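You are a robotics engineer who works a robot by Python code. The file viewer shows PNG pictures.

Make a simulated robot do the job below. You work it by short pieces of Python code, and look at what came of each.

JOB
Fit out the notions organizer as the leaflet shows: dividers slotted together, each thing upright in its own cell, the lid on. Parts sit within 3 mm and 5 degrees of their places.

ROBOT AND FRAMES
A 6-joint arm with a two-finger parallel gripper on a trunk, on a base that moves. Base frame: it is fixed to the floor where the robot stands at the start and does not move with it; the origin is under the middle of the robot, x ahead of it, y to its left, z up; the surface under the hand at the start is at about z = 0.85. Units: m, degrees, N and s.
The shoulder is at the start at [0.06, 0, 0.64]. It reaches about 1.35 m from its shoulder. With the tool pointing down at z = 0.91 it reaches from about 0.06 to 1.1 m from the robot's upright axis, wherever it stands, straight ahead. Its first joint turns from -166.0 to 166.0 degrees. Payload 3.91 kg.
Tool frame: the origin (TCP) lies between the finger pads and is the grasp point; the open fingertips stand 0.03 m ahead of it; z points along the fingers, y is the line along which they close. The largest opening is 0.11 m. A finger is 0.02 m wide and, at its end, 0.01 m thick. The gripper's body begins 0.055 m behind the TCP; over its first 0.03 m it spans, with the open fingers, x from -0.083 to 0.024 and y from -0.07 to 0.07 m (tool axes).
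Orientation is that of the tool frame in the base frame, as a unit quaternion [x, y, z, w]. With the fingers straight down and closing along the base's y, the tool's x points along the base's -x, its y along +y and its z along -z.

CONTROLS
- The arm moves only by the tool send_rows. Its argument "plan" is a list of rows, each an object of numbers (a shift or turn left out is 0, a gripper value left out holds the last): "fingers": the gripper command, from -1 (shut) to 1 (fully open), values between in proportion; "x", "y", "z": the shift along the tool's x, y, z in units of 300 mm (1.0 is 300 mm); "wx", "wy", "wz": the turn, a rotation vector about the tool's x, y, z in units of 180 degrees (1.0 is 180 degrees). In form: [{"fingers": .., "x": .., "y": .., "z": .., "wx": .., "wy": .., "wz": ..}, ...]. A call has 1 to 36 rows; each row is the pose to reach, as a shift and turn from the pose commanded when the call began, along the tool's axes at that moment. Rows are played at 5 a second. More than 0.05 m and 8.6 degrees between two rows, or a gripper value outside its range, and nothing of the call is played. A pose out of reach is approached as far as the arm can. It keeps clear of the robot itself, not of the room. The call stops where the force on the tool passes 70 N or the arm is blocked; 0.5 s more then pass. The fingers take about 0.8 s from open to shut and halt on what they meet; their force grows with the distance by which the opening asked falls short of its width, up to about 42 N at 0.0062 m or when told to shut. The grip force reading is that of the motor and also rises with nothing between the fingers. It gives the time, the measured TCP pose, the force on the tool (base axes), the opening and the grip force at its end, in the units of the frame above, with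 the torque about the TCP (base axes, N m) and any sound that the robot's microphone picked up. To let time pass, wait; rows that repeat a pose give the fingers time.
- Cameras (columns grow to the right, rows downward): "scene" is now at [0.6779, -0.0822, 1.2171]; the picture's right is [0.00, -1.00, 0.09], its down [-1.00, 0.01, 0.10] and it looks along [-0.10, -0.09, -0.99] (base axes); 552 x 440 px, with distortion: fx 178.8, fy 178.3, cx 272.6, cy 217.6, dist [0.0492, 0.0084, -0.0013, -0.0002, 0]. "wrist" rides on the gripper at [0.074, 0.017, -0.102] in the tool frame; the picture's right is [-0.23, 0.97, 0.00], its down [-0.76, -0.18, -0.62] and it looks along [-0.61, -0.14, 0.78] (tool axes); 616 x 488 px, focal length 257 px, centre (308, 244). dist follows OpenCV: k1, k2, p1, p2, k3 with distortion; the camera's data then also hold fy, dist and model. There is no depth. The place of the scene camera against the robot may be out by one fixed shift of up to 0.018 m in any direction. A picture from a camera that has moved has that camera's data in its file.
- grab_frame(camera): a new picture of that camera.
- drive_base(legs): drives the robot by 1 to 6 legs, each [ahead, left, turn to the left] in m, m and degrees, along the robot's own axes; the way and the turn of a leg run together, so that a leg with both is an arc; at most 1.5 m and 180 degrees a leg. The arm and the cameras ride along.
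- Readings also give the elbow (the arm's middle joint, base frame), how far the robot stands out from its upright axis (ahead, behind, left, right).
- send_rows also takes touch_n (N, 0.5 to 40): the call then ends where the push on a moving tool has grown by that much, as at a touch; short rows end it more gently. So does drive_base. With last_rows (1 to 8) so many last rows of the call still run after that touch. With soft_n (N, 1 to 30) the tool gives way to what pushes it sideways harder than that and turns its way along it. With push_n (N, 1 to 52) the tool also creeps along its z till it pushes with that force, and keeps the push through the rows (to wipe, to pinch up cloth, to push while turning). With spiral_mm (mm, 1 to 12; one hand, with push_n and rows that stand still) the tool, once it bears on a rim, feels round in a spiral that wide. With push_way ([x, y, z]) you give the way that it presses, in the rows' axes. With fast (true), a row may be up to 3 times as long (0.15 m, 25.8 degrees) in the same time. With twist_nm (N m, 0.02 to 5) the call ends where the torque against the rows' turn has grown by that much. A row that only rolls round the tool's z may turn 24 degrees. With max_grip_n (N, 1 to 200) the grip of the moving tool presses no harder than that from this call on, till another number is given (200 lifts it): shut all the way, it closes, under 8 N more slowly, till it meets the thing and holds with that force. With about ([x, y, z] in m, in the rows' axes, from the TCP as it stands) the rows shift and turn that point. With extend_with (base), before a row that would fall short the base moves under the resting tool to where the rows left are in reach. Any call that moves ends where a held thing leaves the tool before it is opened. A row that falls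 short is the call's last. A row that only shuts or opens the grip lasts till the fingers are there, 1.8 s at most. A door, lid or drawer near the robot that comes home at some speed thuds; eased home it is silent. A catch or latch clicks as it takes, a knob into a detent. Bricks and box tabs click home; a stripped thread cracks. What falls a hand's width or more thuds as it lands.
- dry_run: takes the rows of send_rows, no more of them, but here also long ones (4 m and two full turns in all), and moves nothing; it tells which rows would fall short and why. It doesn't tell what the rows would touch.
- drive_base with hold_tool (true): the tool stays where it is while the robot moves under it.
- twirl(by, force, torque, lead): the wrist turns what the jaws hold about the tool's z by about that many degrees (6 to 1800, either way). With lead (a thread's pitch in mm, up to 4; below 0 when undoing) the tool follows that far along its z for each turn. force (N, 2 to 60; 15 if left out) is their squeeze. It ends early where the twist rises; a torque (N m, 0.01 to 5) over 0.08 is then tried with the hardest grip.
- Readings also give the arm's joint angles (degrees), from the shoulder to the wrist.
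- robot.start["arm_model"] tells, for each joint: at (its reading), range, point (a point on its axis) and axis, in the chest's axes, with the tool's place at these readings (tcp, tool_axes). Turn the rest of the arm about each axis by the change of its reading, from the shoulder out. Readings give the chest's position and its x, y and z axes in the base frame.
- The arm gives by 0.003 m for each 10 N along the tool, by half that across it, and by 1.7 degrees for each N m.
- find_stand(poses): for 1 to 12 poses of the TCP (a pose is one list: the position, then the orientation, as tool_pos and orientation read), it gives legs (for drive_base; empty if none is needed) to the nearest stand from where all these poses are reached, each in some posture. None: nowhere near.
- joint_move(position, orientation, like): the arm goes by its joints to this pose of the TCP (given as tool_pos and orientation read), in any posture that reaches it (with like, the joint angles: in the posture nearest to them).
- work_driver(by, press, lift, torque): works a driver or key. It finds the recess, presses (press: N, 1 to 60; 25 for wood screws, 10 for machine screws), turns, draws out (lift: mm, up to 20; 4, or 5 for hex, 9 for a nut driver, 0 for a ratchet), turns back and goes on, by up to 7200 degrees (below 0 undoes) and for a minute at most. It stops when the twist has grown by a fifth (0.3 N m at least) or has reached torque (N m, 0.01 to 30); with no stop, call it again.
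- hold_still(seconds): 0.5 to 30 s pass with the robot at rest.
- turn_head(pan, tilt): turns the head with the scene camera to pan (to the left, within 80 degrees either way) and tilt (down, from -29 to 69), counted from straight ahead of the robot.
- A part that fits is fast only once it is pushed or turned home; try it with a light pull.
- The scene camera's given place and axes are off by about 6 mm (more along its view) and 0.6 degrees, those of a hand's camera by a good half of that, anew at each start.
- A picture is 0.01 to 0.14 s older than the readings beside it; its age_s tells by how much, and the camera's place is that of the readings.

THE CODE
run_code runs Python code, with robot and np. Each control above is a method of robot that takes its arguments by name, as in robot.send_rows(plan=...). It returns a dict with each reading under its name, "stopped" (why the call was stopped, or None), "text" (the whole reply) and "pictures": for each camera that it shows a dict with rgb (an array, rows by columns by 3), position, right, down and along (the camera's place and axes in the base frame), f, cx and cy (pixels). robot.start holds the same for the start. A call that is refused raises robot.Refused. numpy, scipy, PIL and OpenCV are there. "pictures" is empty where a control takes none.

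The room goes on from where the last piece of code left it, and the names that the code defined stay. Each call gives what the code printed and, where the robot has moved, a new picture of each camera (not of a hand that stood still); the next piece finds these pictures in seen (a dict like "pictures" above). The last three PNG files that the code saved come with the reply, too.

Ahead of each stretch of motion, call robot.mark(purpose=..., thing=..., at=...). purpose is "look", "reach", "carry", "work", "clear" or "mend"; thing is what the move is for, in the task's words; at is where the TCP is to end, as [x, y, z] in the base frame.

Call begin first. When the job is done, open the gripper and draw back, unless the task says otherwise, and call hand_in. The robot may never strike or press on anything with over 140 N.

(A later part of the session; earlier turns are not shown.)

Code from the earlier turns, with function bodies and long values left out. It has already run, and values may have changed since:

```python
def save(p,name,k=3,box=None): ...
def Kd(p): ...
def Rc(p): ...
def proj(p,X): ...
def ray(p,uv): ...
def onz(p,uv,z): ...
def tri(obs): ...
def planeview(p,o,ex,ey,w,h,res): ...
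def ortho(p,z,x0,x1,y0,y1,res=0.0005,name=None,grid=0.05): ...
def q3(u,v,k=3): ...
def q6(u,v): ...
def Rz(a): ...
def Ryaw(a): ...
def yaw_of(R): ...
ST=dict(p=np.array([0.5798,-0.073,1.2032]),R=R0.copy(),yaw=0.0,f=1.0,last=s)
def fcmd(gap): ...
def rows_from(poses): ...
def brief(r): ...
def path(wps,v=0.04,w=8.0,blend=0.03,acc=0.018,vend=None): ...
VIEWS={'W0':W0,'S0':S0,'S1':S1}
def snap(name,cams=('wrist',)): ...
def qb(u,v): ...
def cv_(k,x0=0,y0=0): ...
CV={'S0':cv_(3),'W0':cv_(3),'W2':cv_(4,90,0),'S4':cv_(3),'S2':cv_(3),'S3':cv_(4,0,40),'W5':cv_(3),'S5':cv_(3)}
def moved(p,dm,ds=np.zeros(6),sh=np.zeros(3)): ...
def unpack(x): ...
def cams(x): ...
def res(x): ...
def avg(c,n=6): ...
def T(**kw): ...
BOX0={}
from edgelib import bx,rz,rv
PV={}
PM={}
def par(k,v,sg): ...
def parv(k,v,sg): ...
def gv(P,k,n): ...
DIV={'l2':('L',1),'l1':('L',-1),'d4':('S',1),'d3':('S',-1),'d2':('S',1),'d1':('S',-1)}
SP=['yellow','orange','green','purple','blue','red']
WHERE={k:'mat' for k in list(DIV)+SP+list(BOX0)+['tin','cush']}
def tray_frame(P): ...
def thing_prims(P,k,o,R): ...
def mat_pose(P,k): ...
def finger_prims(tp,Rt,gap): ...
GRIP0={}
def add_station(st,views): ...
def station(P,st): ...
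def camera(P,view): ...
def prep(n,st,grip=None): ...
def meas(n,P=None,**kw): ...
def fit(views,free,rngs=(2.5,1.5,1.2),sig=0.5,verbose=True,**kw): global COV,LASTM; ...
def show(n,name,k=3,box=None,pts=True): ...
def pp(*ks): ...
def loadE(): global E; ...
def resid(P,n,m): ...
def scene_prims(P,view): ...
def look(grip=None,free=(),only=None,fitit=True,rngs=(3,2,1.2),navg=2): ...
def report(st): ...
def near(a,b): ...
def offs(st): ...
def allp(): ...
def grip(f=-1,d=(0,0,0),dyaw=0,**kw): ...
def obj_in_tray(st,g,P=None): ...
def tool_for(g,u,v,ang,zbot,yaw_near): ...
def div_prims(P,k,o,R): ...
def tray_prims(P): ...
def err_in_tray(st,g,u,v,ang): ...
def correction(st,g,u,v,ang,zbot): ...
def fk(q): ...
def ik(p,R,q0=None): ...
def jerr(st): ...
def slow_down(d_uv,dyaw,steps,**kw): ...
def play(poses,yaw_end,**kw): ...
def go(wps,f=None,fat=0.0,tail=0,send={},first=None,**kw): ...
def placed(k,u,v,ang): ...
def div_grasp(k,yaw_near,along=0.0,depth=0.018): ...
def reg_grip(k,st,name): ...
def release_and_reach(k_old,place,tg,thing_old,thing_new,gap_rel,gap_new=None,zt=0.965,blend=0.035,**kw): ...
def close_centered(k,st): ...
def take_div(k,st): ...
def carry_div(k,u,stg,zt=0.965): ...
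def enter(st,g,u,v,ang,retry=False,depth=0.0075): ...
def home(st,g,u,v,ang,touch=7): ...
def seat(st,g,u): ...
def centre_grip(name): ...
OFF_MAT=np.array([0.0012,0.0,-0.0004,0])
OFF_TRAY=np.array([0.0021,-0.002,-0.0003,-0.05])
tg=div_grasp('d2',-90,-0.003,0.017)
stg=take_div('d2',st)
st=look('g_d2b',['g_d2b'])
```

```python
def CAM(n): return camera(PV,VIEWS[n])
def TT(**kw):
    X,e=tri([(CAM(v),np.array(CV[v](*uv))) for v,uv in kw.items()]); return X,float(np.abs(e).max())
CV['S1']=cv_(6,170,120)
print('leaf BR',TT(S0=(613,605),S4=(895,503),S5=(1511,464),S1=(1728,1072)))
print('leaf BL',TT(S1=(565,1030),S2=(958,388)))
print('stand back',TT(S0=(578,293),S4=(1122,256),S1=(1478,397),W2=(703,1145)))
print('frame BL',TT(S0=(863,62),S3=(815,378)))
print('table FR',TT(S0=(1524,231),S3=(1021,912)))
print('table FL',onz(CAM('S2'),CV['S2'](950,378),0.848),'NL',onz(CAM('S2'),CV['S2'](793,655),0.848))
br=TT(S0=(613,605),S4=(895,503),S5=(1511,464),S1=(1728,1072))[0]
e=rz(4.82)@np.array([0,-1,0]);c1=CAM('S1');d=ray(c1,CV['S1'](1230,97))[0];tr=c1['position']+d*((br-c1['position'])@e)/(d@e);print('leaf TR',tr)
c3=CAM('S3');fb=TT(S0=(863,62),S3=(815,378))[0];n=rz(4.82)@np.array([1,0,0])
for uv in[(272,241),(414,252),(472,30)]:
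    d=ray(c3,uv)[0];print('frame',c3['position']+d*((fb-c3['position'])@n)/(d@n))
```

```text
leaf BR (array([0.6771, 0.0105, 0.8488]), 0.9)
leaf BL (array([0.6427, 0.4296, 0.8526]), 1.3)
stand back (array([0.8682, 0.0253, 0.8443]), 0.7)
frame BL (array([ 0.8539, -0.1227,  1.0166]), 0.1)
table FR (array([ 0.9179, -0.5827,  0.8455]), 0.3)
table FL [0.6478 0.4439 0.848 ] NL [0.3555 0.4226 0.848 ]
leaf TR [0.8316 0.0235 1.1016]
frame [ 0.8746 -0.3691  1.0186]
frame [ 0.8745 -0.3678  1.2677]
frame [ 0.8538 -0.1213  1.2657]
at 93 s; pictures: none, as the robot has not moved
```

```python
def boxpts(lo,hi,d=0.008):
    ax=[np.linspace(a,b,max(2,int(np.ceil((b-a)/d))+1)) for a,b in zip(lo,hi)]
    G=np.stack(np.meshgrid(*ax,indexing='ij'),-1).reshape(-1,3)
    return G[((np.abs(G-lo)<1e-9)|(np.abs(G-hi)<1e-9)).any(1)]
def cylpts(r,z0,z1):
    t=np.linspace(0,6.283,32);return np.concatenate([np.c_[r*np.cos(t),r*np.sin(t),0*t+z] for z in np.arange(z0,z1,0.015)])
HAND={'head':boxpts(np.array([-.13,-.05,-.18]),np.array([-.04,.05,-.016]),.012),'rail':boxpts(np.array([-.024,-.056,-.085]),np.array([.024,.056,-.055]),.012),
      'cam':boxpts(np.array([.03,-.01,-.135]),np.array([.10,.045,-.08]),.012),'wrist':cylpts(.056,-.27,-.085)}
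def hand_pts(gap):
    H=dict(HAND);F=[]
    for g in(-1,1):
        a=boxpts(np.array([-.01,gap/2,.005]),np.array([.01,gap/2+.01,.03]),.003);b=boxpts(np.array([-.013,gap/2,-.06]),np.array([.013,gap/2+.018,.005]),.006)
        F.append(np.r_[a,b]*[1,g,1])
    H['finger']=np.concatenate(F);return H
def sdf(prim,X):
    k,c,R,h=prim[:4];Y=np.abs((X-c)@R)
    q=Y-h if k==0 else np.c_[np.hypot(Y[:,0],Y[:,1])-h[0],Y[:,2]-h[2]]
    return np.linalg.norm(np.maximum(q,0),axis=1)+np.minimum(q.max(1),0)
Rm=rz(4.82);O3=np.zeros(3)
upv=(tr-br)/np.linalg.norm(tr-br);Rl=np.stack([np.cross(-e,upv),-e,upv],1)
ROOM=[bx(O3,Rm,[.867,-1,.8],[1,1,1.8],'wall'),bx(O3,Rm,[.838,-.445,1.012],[.9,-.19,1.27],'picture'),bx(br,Rl,[-.002,-.002,0],[.012,.43,.297],'leaflet'),bx(O3,Rm,[.3,.40,.5],[1,.6,1.8],'leftwall')]
LID=dict(c=np.array([0.6665,-0.412]),yaw=4.8,L=0.29,W=0.183,H=0.056)
def obstacles(skip=()):
    L=list(ROOM);L+=[p for p in scene_prims(PV,dict(name='S',where={k:w for k,w in WHERE.items() if w in('mat','tray') and k not in skip})) if p[4] not in('table','board','floor') and not p[4].endswith('_lab')]
    if 'lid' not in skip:
        o=np.r_[LID['c'],PV['zm']];R=rz(LID['yaw'])
        L+=[bx(o,R,[-LID['L']/2,-LID['W']/2,0],[LID['L']/2,LID['W']/2,LID['H']],'lid'),bx(o,R,[-.012,-.012,0],[.012,.012,LID['H']+.03],'knob',True,1)]
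    return L
def clearance(poses,gap,skip=(),top=4,pr=True):
    H=hand_pts(gap);OB=obstacles(skip);best={}
    for q in poses:
        R=Ryaw(q[3])
        for hn,P in H.items():
            X=P@R.T+np.array(q[:3]);c0=X.mean(0);rad=np.linalg.norm(X-c0,axis=1).max()
            for ob in OB:
                if sdf(ob,c0[None])[0]>rad+0.04: continue
                d=sdf(ob,X).min();k=(hn,ob[4]);best[k]=min(best.get(k,9),d)
    out=sorted(best.items(),key=lambda a:a[1])[:top]
    if pr: print('  clearance mm:',[(a,b,round(d*1e3,1)) for (a,b),d in out])
    return out
placed('d2',PV['u2'],0,90)
for al in(-0.003,-0.012):
    tg=div_grasp('d1',90,al,0.017);p=ST['p']
    Q=path([(p[0],p[1],0.965,ST['yaw']),(tg[0],tg[1],0.965,tg[3]),tg],blend=0.035,w=8.3)
    clearance(Q[2:],0.022,skip=['d1'],top=6)
    Q=path([(p[0],p[1],0.965,ST['yaw']),(0.60,-0.09,0.965,70),(tg[0],tg[1],0.965,tg[3]),tg],blend=0.035,w=8.3)
    clearance(Q[2:],0.022,skip=['d1'],top=6)
# knobs of the wall picture
print(tri([(CAM('S3'),CV['S3'](962,480)),(CAM('W2'),(np.array([1,1])*0+np.array([35,391])))]))
save(VIEWS['W2'],'a.png',k=5,box=(0,270,140,488));save(VIEWS['S3'],'b.png',k=5,box=(190,20,490,270))
```

```text
clearance mm: [('head', 'leaflet', np.float64(-5.5)), ('head', 'cush', np.float64(12.8)), ('finger', 'mat', np.float64(14.7)), ('finger', 'orange', np.float64(22.0)), ('finger', 'cush', np.float64(24.0)), ('finger', 'holder', np.float64(36.4))]
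  clearance mm: [('head', 'leaflet', np.float64(-5.5)), ('head', 'cush', np.float64(12.8)), ('finger', 'mat', np.float64(14.7)), ('finger', 'orange', np.float64(22.0)), ('finger', 'cush', np.float64(24.0)), ('finger', 'holder', np.float64(36.4))]
  clearance mm: [('head', 'leaflet', np.float64(-4.8)), ('head', 'cush', np.float64(12.8)), ('finger', 'mat', np.float64(14.7)), ('finger', 'orange', np.float64(14.8)), ('finger', 'holder', np.float64(27.5)), ('finger', 'cush', np.float64(29.9))]
  clearance mm: [('head', 'leaflet', np.float64(-4.8)), ('head', 'cush', np.float64(12.8)), ('finger', 'mat', np.float64(14.7)), ('finger', 'orange', np.float64(14.8)), ('finger', 'holder', np.float64(27.5)), ('finger', 'cush', np.float64(29.9))]
(array([ 0.7518, -0.1649,  1.1494]), [array([29.9, 41.3]), array([58.9, -3.6])])
at 93 s; pictures: a.png, b.png
```

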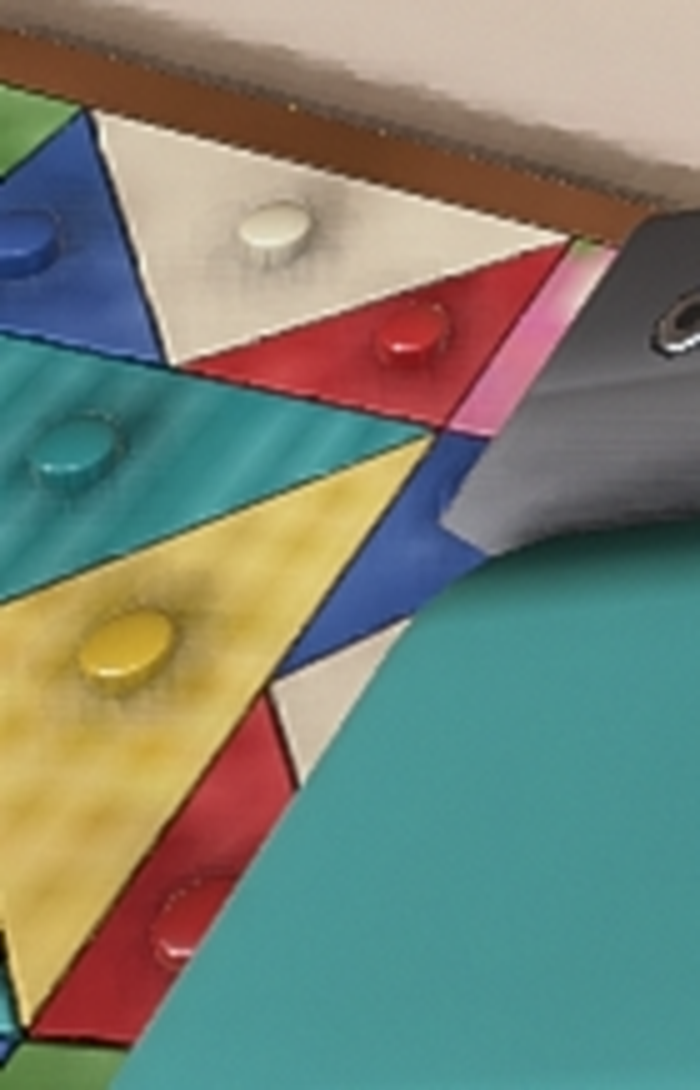

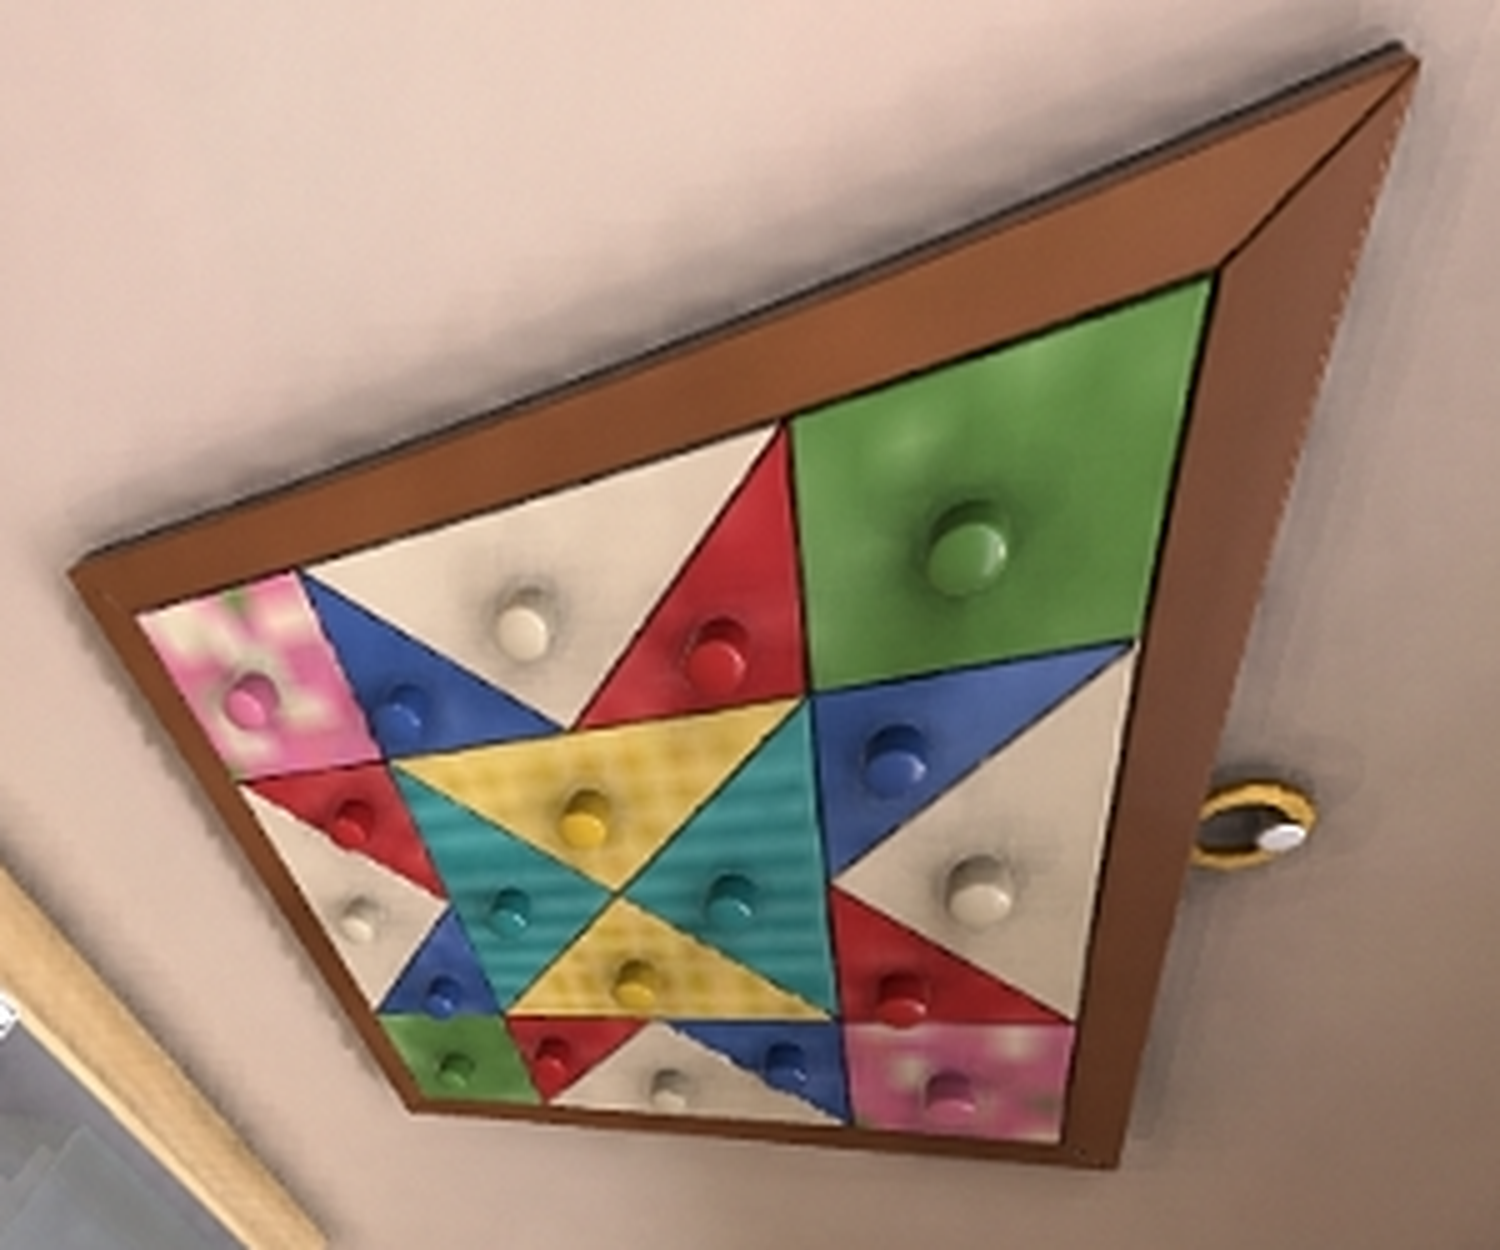

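```python
print(tri([(CAM('S3'),cv_(5,190,20)(387,760)),(CAM('W2'),cv_(5,0,270)(435,435))]),tri([(CAM('S3'),cv_(5,190,20)(358,923)),(CAM('W2'),cv_(5,0,270)(275,237))]),tri([(CAM('S3'),cv_(5,190,20)(238,785)),(CAM('W2'),cv_(5,0,270)(572,238))]))
Hh_=boxpts(np.array([-.129,-.056,-.18]),np.array([-.04,.056,-.016]),.008)
b=-Hh_[:,0]-0.085;w=np.abs(Hh_[:,1]);ex=np.maximum(0.683*b+0.73*w-0.052,0)
Hh_[:,0]+=ex*0.683;Hh_[:,1]-=np.sign(Hh_[:,1])*ex*0.73
HAND['head']=Hh_
tg=div_grasp('d1',90,-0.008,0.016);p=ST['p']
Q=path([(p[0],p[1],0.965,ST['yaw']),(tg[0],tg[1],0.965,tg[3]),tg],blend=0.035,w=8.3)
clearance(Q[2:],0.022,skip=['d1'],top=4);
tg2=tool_for('g_d2',PV['u3'],0,90,PV['ztop']+0.004,0)
sv=(ST['p'],ST['yaw']);ST['p'],ST['yaw']=tg[:3],tg[3]
Q=path([(tg[0],tg[1],0.965,tg[3]),(tg2[0],tg2[1],0.965,tg2[3]),tg2],blend=[0.02,0.025],w=8.3);ST['p'],ST['yaw']=sv
clearance(Q,0.004,skip=['d1'],top=4);
```

```text
(array([ 0.8759, -0.2006,  1.0758]), [array([0.3, 0.1]), array([ 0.4, -0.2])]) (array([ 0.8704, -0.2595,  1.0411]), [array([0.2, 0. ]), array([ 0.3, -0.2])]) (array([ 0.8744, -0.2007,  1.016 ]), [array([-0.1, -0. ]), array([-0.1,  0. ])])
  clearance mm: [('head', 'leaflet', np.float64(5.0)), ('head', 'cush', np.float64(13.8)), ('finger', 'mat', np.float64(15.7)), ('finger', 'orange', np.float64(17.9))]
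  clearance mm: [('head', 'leaflet', np.float64(11.8)), ('finger', 'orange', np.float64(24.4)), ('finger', 'l1', np.float64(24.4)), ('finger', 'l2', np.float64(27.4))]
at 93 s; pictures: none, as the robot has not moved
```

```python
ROOM[1]=bx(O3,Rm,[.845,-.46,.995],[.9,-.19,1.27],'picture')
OFF=OFF_MAT
r=release_and_reach('d2',(PV['u2'],0,90),tg+[0,0,0.02,0],'short divider','short divider',0.022)
print(r['stands out'])
r=go([tg+OFF],v=0.005,acc=0.005,vend=0.003,send=dict(touch_n=4))
assert not r['stopped']
st=look()
stg=take_div('d1',st)
assert 0.002<ST['last']['finger_gap']<0.005
OFF=OFF_TRAY
st=carry_div('d1',PV['u3'],stg)
pp('in_l1','in_l2','in_d4','in_d3','in_d2')
```

```text
t 93.4 pos [0.4963, 0.1307, 0.8973] yaw -2.41 zaxis [-0.002  0.002 -1.   ] F [0.9, -0.3, -0.4] T [-0.03, -0.01, 0.01] gap 0.0219 grip 0.1 stopped None
   ['mean force: [0.21, -0.16, -0.04]', "joints allow a turn about the tool's z of: [150.0, -190.0]"]
t 97.1 pos [0.6792, -0.1126, 0.9193] yaw 94.62 zaxis [-0.0058  0.0026 -1.    ] F [0.4, -0.2, 0.0] T [-0.03, 0.02, 0.0] gap 0.0219 grip 0.0 stopped None
   ["joints allow a turn about the tool's z of: [270.0, -60.0]"]
[0.738, 0.305, 0.305, 0.305]
t 98.7 pos [0.6815, -0.1124, 0.8971] yaw 94.62 zaxis [-0.0057 -0.0002 -1.    ] F [-0.2, 0.2, -0.1] T [0.01, 0.03, 0.01] gap 0.0219 grip 0.1 stopped None
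   ["joints allow a turn about the tool's z of: [270.0, -60.0]"]
{'W40': (568, 0.23), 'S40': (243, 0.26)}
station 40 actual [ 0.681  -0.1126  0.8975] yaw 94.62 z-axis [-0.0043  0.0007 -1.    ] | cmd-actual [ 1.3068 -0.195   0.1826] 0.20 | vs reading [ 0.011  -0.0075 -0.0179]
lateral mm -0.09005769546016491
t 99.6 pos [0.6796, -0.1128, 0.8985] yaw 94.62 zaxis [ 0.0041  0.0044 -1.    ] F [-0.9, 0.5, -0.8] T [0.01, 0.0, -0.01] gap 0.0034 grip 42.6 stopped None
   ['mean force: [0.09, 0.0, -0.04]', "joints allow a turn about the tool's z of: [270.0, -60.0]"]
station 41 actual [ 0.6801 -0.1125  0.8981] yaw 94.67 z-axis [ 0.0047  0.0032 -1.    ] | cmd-actual [ 2.2155 -0.2777 -0.3665] 0.16 | vs reading [0. 0. 0.]
{'W41': (473, 0.26), 'S41': (230, 0.25)}
station 41 actual [ 0.6803 -0.1124  0.8977] yaw 94.63 z-axis [ 0.0047  0.0035 -1.    ] | cmd-actual [ 2.0513 -0.331   0.0267] 0.20 | vs reading [ 0.1643  0.0533 -0.3932]
g_d1 -0.0074(±0.0001) -0.0001(±0.0000) 0.0447(±0.0002) -0.0002(±0.0013) -0.0003(±0.0010) -0.0008(±0.0003)
g_d1 -0.0075(±0.0001) -0.0001(±0.0000) 0.0453(±0.0002) -0.0020(±0.0013) 0.0000(±0.0010) -0.0020(±0.0003)
t 103.3 pos [0.4893, 0.0812, 0.9378] yaw -2.63 zaxis [-0.0061 -0.0039 -1.    ] F [-0.1, 0.7, 0.2] T [0.0, 0.01, 0.0] gap 0.0034 grip 42.0 stopped None
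   ["joints allow a turn about the tool's z of: [150.0, -180.0]"]
station 42 actual [0.4907 0.0812 0.9374] yaw -2.63 z-axis [-0.0056 -0.0044 -1.    ] | cmd-actual [ 0.7518 -1.1206 -0.4007] -0.11 | vs reading [0. 0. 0.]
{'W42': (1843, 0.2), 'S42': (708, 0.39)}
station 42 actual [0.491  0.081  0.9372] yaw -2.61 z-axis [-0.0045 -0.0047 -1.    ] | cmd-actual [ 0.4832 -0.9539 -0.2586] -0.13 | vs reading [ 0.2685 -0.1667 -0.1421]
g_d1 -0.0073(±0.0001) -0.0001(±0.0000) 0.0447(±0.0001) -0.0025(±0.0012) -0.0012(±0.0009) -0.0027(±0.0003)
in tray: du 1.15 dv 1.35 mm  dyaw 0.12  bottom 40.3 mm over floor (rim 35.9) tilt [-0.14  0.36]
in_l1 -0.0001(±0.0001) 0.0181(±0.0000) -0.0455(±0.0318) 0.0001(±0.0001)
in_l2 0.0002(±0.0001) -0.0299(±0.0001) -0.0644(±0.0222) -0.0000(±0.0004)
in_d4 -0.0715(±0.0003) -0.0000(±0.0003) 89.9705(±0.0508) 0.0001(±0.0004)
in_d3 -0.0119(±0.0001) 0.0002(±0.0002) 89.9182(±0.0370) 0.0003(±0.0002)
in_d2 0.0362(±0.0001) 0.0002(±0.0001) 90.0537(±0.0342) 0.0003(±0.0001)
at 103 s; pictures: scene, wrist
```

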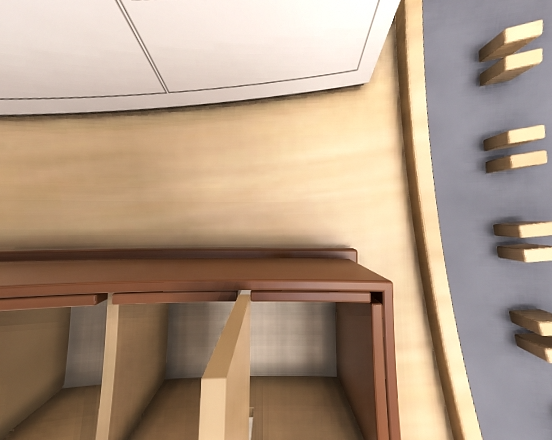

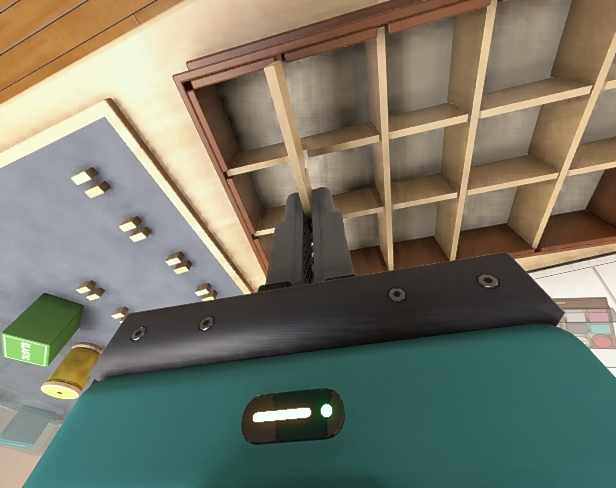

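```python
OFF=np.array([0.0014,-0.0016,-0.0003,-0.08])
def home(st,g,u,v,ang,touch=9):
    o,a=err_in_tray(st,g,u,v,ang);to,tR=tray_frame(PV);h=o[2]-PV['zf']
    pre=[0.0015,0.002] if h>0.029 else [0.002];rest=h-sum(pre)-0.0035
    n=int(np.ceil(rest/0.004));steps=pre+[rest/n]*n+[0.002,0.0015,0.001,0.001,0.001]
    r=slow_down((0.8*(u-o[0]),0.8*(v-o[1])),-0.5*a,steps,touch_n=touch)
    st=look(g);o,a=err_in_tray(st,g,u,v,ang);return st,o[2]-PV['zf']
st=seat(st,'g_d1',PV['u3'])
```

```text
in tray: du 1.15 dv 1.35 mm  dyaw 0.12  bottom 40.3 mm over floor (rim 35.9) tilt [-0.14  0.36]
t 106.1 pos [0.4872, 0.0831, 0.9309] yaw -2.75 zaxis [-0.0061 -0.0059 -1.    ] F [-0.7, -1.6, -1.1] T [-0.01, 0.04, -0.08] gap 0.0034 grip 41.9 stopped stopped in row 11: the force on the tool changed by as much as was asked; the commanded pose now lies on the row's line, as far along as the tool got
   ["joints allow a turn about the tool's z of: [150.0, -180.0]", "stopped in row 11: the force on the tool changed by as much as was asked; the commanded pose now lies on the row's line, as far along as the tool got"]
{'W43': (1810, 0.2), 'S43': (661, 0.35)}
station 43 actual [0.4896 0.0827 0.9298] yaw -2.73 z-axis [-0.0049 -0.0055 -1.    ] | cmd-actual [ 0.9072 -1.6063  1.1188] -0.11 | vs reading [ 1.1163 -0.2019 -0.217 ]
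in tray: du -0.37 dv -0.14 mm  dyaw -0.01  bottom 32.9 mm over floor (rim 35.9) tilt [-0.18  0.37]
in tray: du -0.37 dv -0.14 mm  dyaw -0.01  bottom 32.9 mm over floor (rim 35.9) tilt [-0.18  0.37]
t 109.7 pos [0.4887, 0.0828, 0.8975] yaw -2.64 zaxis [-0.0001 -0.004  -1.    ] F [-0.3, -1.1, 0.9] T [-0.02, -0.03, 0.03] gap 0.0034 grip 42.1 stopped stopped in row 14: the force on the tool changed by as much as was asked; the commanded pose now lies on the row's line, as far along as the tool got
   ["joints allow a turn about the tool's z of: [150.0, -180.0]", "stopped in row 14: the force on the tool changed by as much as was asked; the commanded pose now lies on the row's line, as far along as the tool got"]
{'W44': (1625, 0.24), 'S44': (273, 0.47)}
station 44 actual [0.4895 0.0824 0.897 ] yaw -2.65 z-axis [ 0.0018 -0.0056 -1.    ] | cmd-actual [ 1.0806 -1.6416  0.527 ] -0.18 | vs reading [ 0.3521 -0.0346 -0.2761]
in tray: du -0.12 dv 0.09 mm  dyaw 0.08  bottom 0.1 mm over floor (rim 35.9) tilt [-0.17 -0.  ]
at 110 s; pictures: scene, wrist
```

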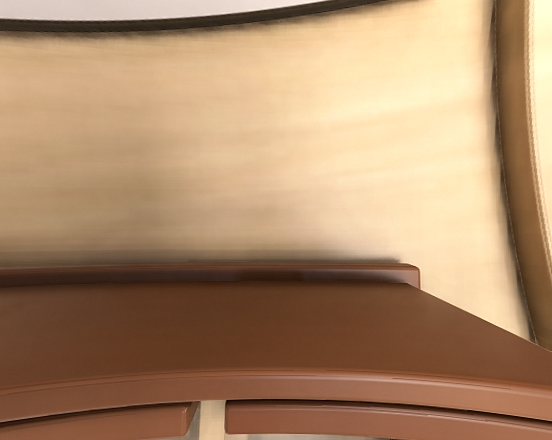

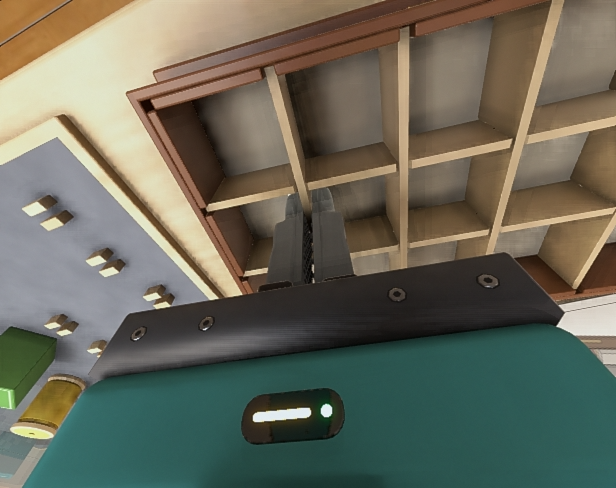

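```python
show('S34','a.png',k=3);show('W34','b.png',k=3,box=(0,0,616,380));show('W40','c.png',k=3,box=(0,0,616,400))
```

```text
at 110 s; pictures: a.png, b.png, c.png
```

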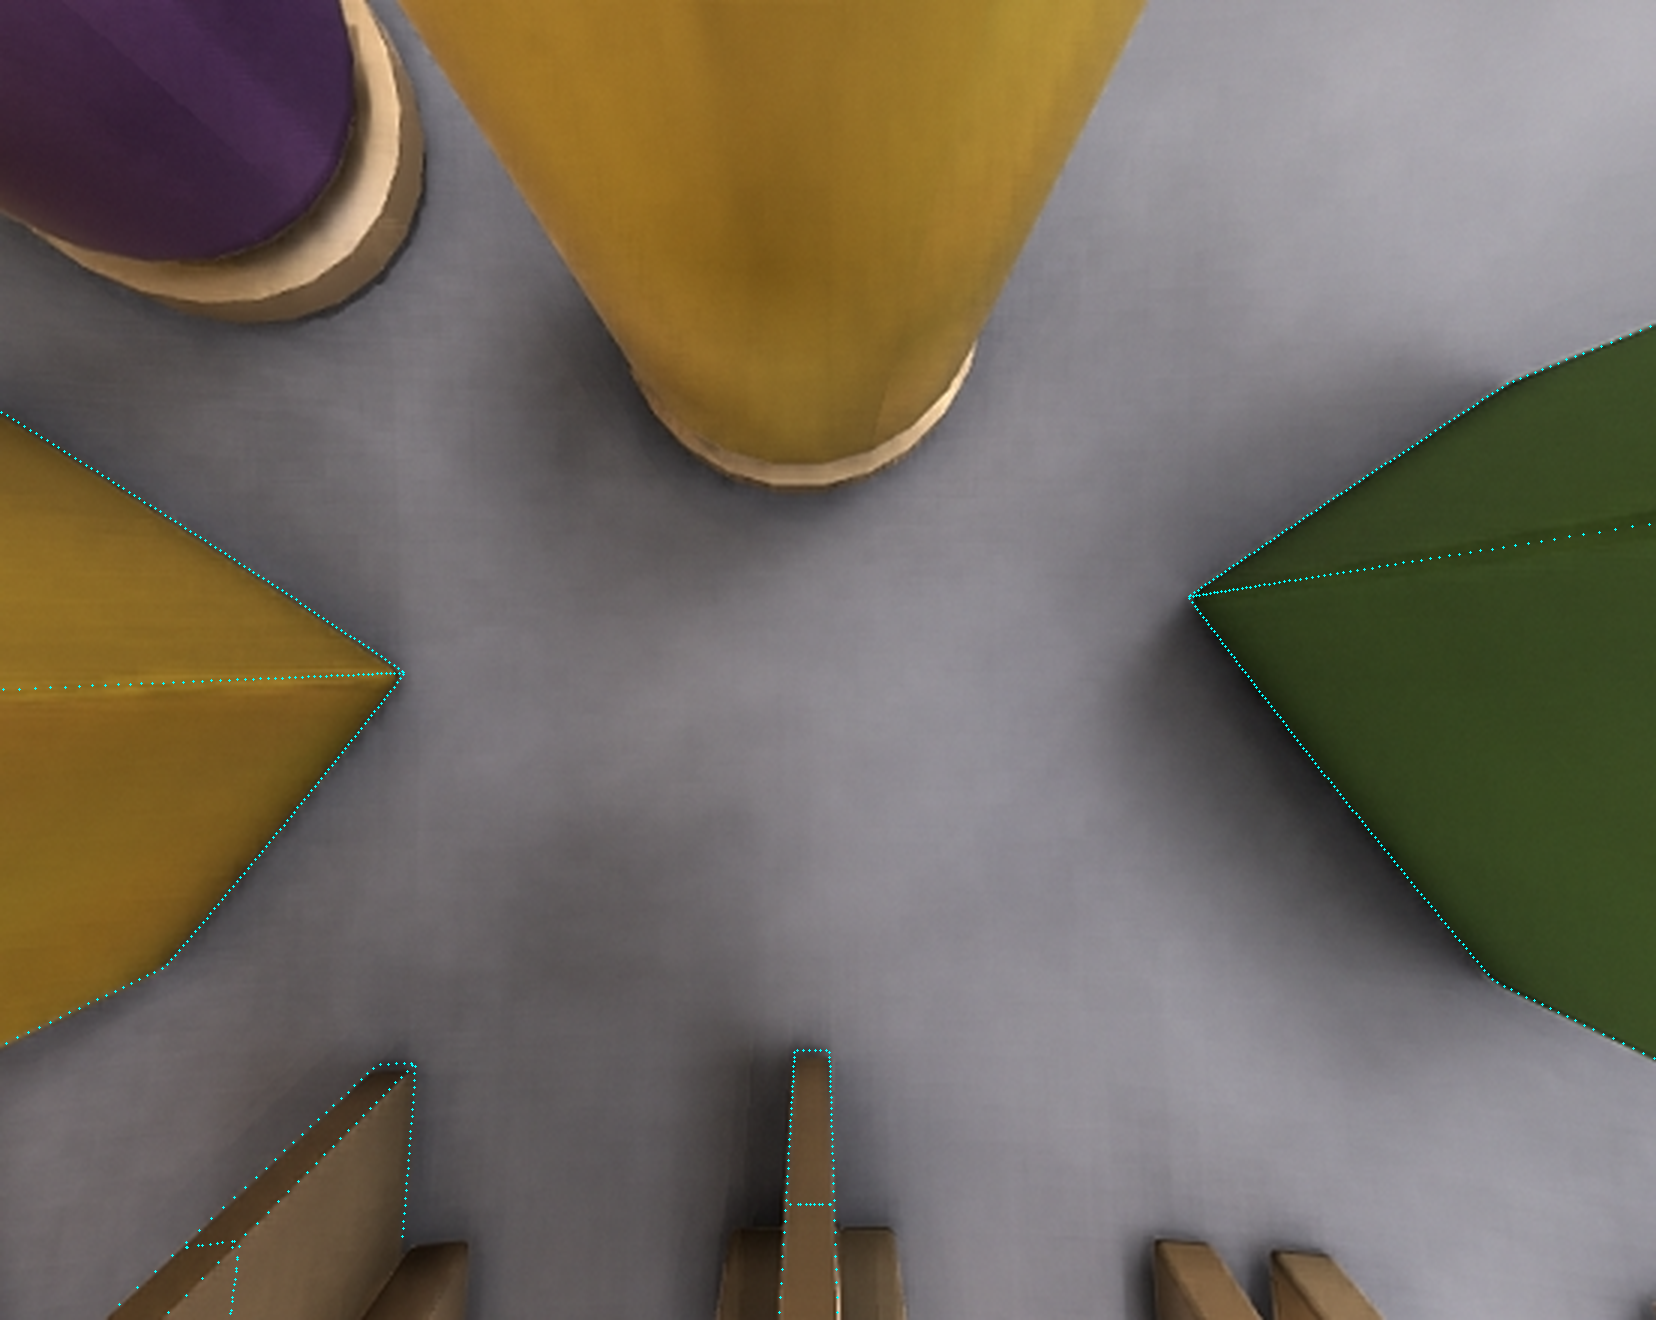

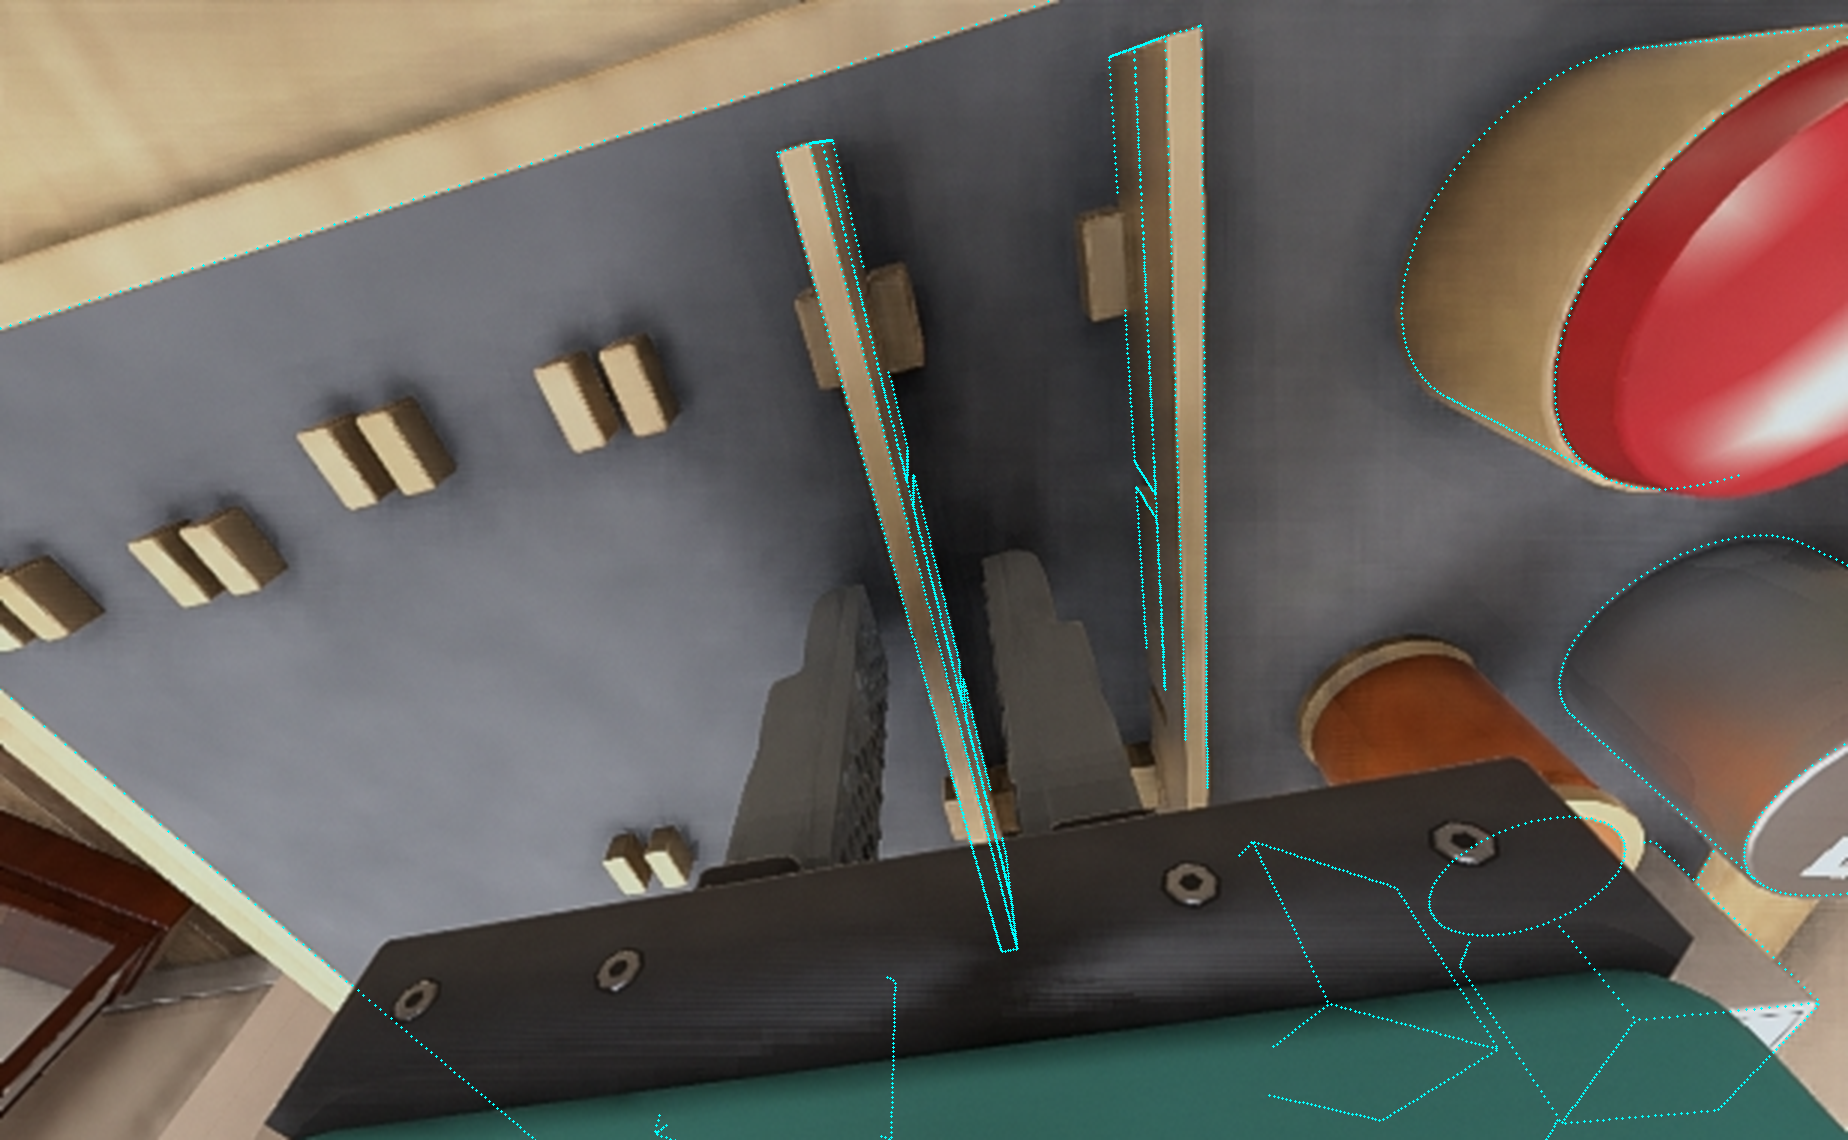

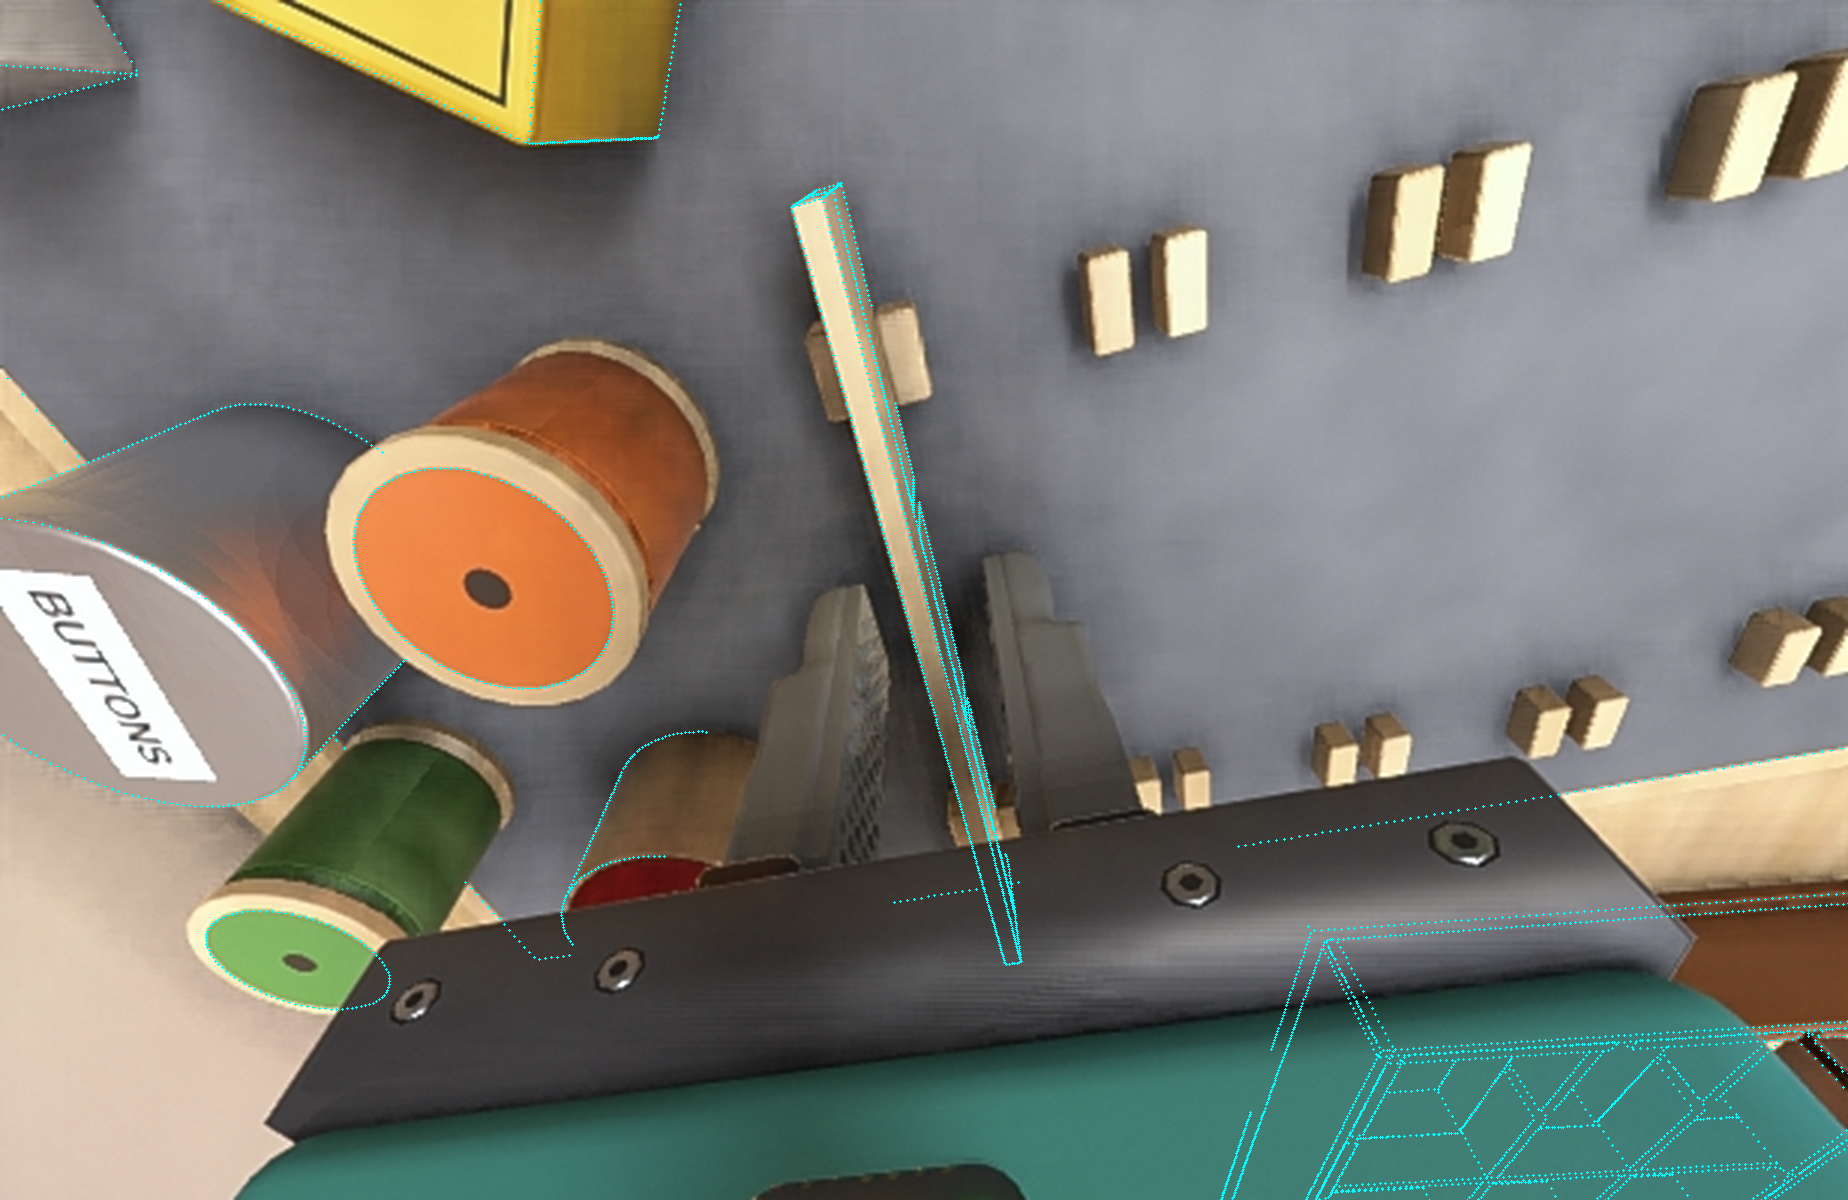

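```python
par('rth',0.0175,.002);par('hf',0.004,.001);PV['rs']=PM['rs']=0.019
def thing_prims(P,k,o,R):
    if k in DIV: return div_prims(P,k,o,R)
    if k in SP:
        r,h,r2,rt,hf=P['rs'],P['hs'],P['rsl'],P['rth'],P['hf']
        return [bx(o,R,[-r,-r,h-hf],[r,r,h],k,True,1),bx(o,R,[-r2,-r2,h-hf/2],[r2,r2,h+.0002],k+'_lab','top',1),bx(o,R,[-rt,-rt,hf],[rt,rt,h-hf],k+'_th_lab',True,1),bx(o,R,[-r,-r,0],[r,r,hf],k,True,1)]
    if k=='tin':
        r=P['rt'];h=P['ht'];return [bx(o,R,[-r,-r,0],[r,r,h],k,True,1),bx(o,R,[-P['tla'],-P['tlb'],h-.001],[P['tla'],P['tlb'],h+.0002],k+'_lab','top')]
    if k=='cush':
        r=P['rp'];r2=r-P['rim'];h=P['hp']
        return [bx(o,R,[-r,-r,0],[r,r,h],k,True,1),bx(o,R,[-r2,-r2,h-.002],[r2,r2,h+.002],'finger',False,1),bx(o,R,[-r*.85,-r*.85,h],[r*.85,r*.85,h+.007],'finger',False,1),bx(o,R,[-r*.6,-r*.6,h],[r*.6,r*.6,h+.011],'finger',False,1)]
    l,w,h=P['bl']/2,P['bw']/2,P['hb']
    return [bx(o,R,[-l,-w,0],[l,w,h],k)]
par('rim',.001,.0001);par('tla',.0175,.003);par('tlb',.006,.002);PV['hp']=0.038;PV['rp']=0.025
c=CAM('S4');L_=onz(c,[q3(1296,500),q3(1321,485),q3(1362,555),q3(1336,568)],PV['zm']+PV['ht']);print(L_)
d=(L_[0]+L_[1]-L_[2]-L_[3])/2;print(np.linalg.norm(d),np.linalg.norm(L_[0]-L_[1]));par('tin.2',np.degrees(np.arctan2(d[1],d[0])),5);print(PV['tin.2'])
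TH=SP+list(BOX0)+['tin','cush']
VW=['W0','S0','W2','S3','S4','W5','S5','W6','W16','W22','W28','S28','W34','S34','W40','S40','W42']
fit(VW,TH+['rs','rth','hf','hs','rsl','bl','bw','hb','rt','ht','rp','hp','tla','tlb','st22','st28','st34','st40'],rngs=(4,3,2,1.5,1.2),iso=1.4)
pp(*TH,'rs','rth','hf','hs','rsl','bl','bw','hb','rt','ht','rp','hp','tla','tlb')
show('W40','c.png',k=3,box=(0,0,616,400));show('S0','a.png',k=5,box=(200,90,552,330));show('W0','b.png',k=6,box=(0,50,260,300))
```

```text
[[ 0.7981 -0.1248  0.9031]
 [ 0.8105 -0.1271  0.9031]
 [ 0.8012 -0.164   0.9031]
 [ 0.7891 -0.1608  0.9031]]
0.03757501213133337 0.012623674103596648
75.95112354819477
{'W0': (1623, 0.15), 'S0': (1694, 0.2), 'W2': (1433, 0.13), 'S3': (577, 0.16), 'S4': (1923, 0.14), 'W5': (1409, 0.15), 'S5': (1417, 0.21), 'W6': (1107, 0.16), 'W16': (991, 0.16), 'W22': (1060, 0.17), 'W28': (897, 0.15), 'S28': (370, 0.41), 'W34': (803, 0.27), 'S34': (566, 0.28), 'W40': (882, 0.24), 'S40': (262, 0.28), 'W42': (1908, 0.2)}
yellow 0.6507(±0.0000) -0.2696(±0.0000)
orange 0.7353(±0.0000) -0.1504(±0.0000)
green 0.8105(±0.0001) -0.0803(±0.0001)
purple 0.7112(±0.0001) -0.2812(±0.0001)
blue 0.4756(±0.0001) -0.3673(±0.0001)
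red 0.6326(±0.0002) -0.5345(±0.0003)
chalk 0.8011(±0.0001) -0.2357(±0.0001) -88.5078(±0.2050)
beeswax 0.7227(±0.0000) -0.2227(±0.0000) 148.9543(±0.0830)
elastic 0.5736(±0.0000) -0.2354(±0.0000) 130.3660(±0.0499)
pins 0.4843(±0.0002) -0.4624(±0.0002) -112.4747(±0.4786)
needles 0.5442(±0.0002) -0.5458(±0.0003) -151.5490(±0.7267)
hooks 0.7035(±0.0002) -0.5314(±0.0003) -43.2054(±0.7140)
snaps 0.8002(±0.0002) -0.5278(±0.0002) -148.8172(±0.6371)
tin 0.7988(±0.0001) -0.1431(±0.0000) 75.8586(±0.4765)
cush 0.7444(±0.0001) -0.0602(±0.0000)
rs 0.0193(±0.0000)
rth 0.0187(±0.0000)
hf 0.0037(±0.0000)
hs 0.0535(±0.0000)
rsl 0.0159(±0.0000)
bl 0.0503(±0.0000)
bw 0.0383(±0.0000)
hb 0.0493(±0.0000)
rt 0.0251(±0.0000)
ht 0.0511(±0.0001)
rp 0.0247(±0.0000)
hp 0.0405(±0.0001)
tla 0.0185(±0.0001)
tlb 0.0075(±0.0001)
at 110 s; pictures: c.png, a.png, b.png
```

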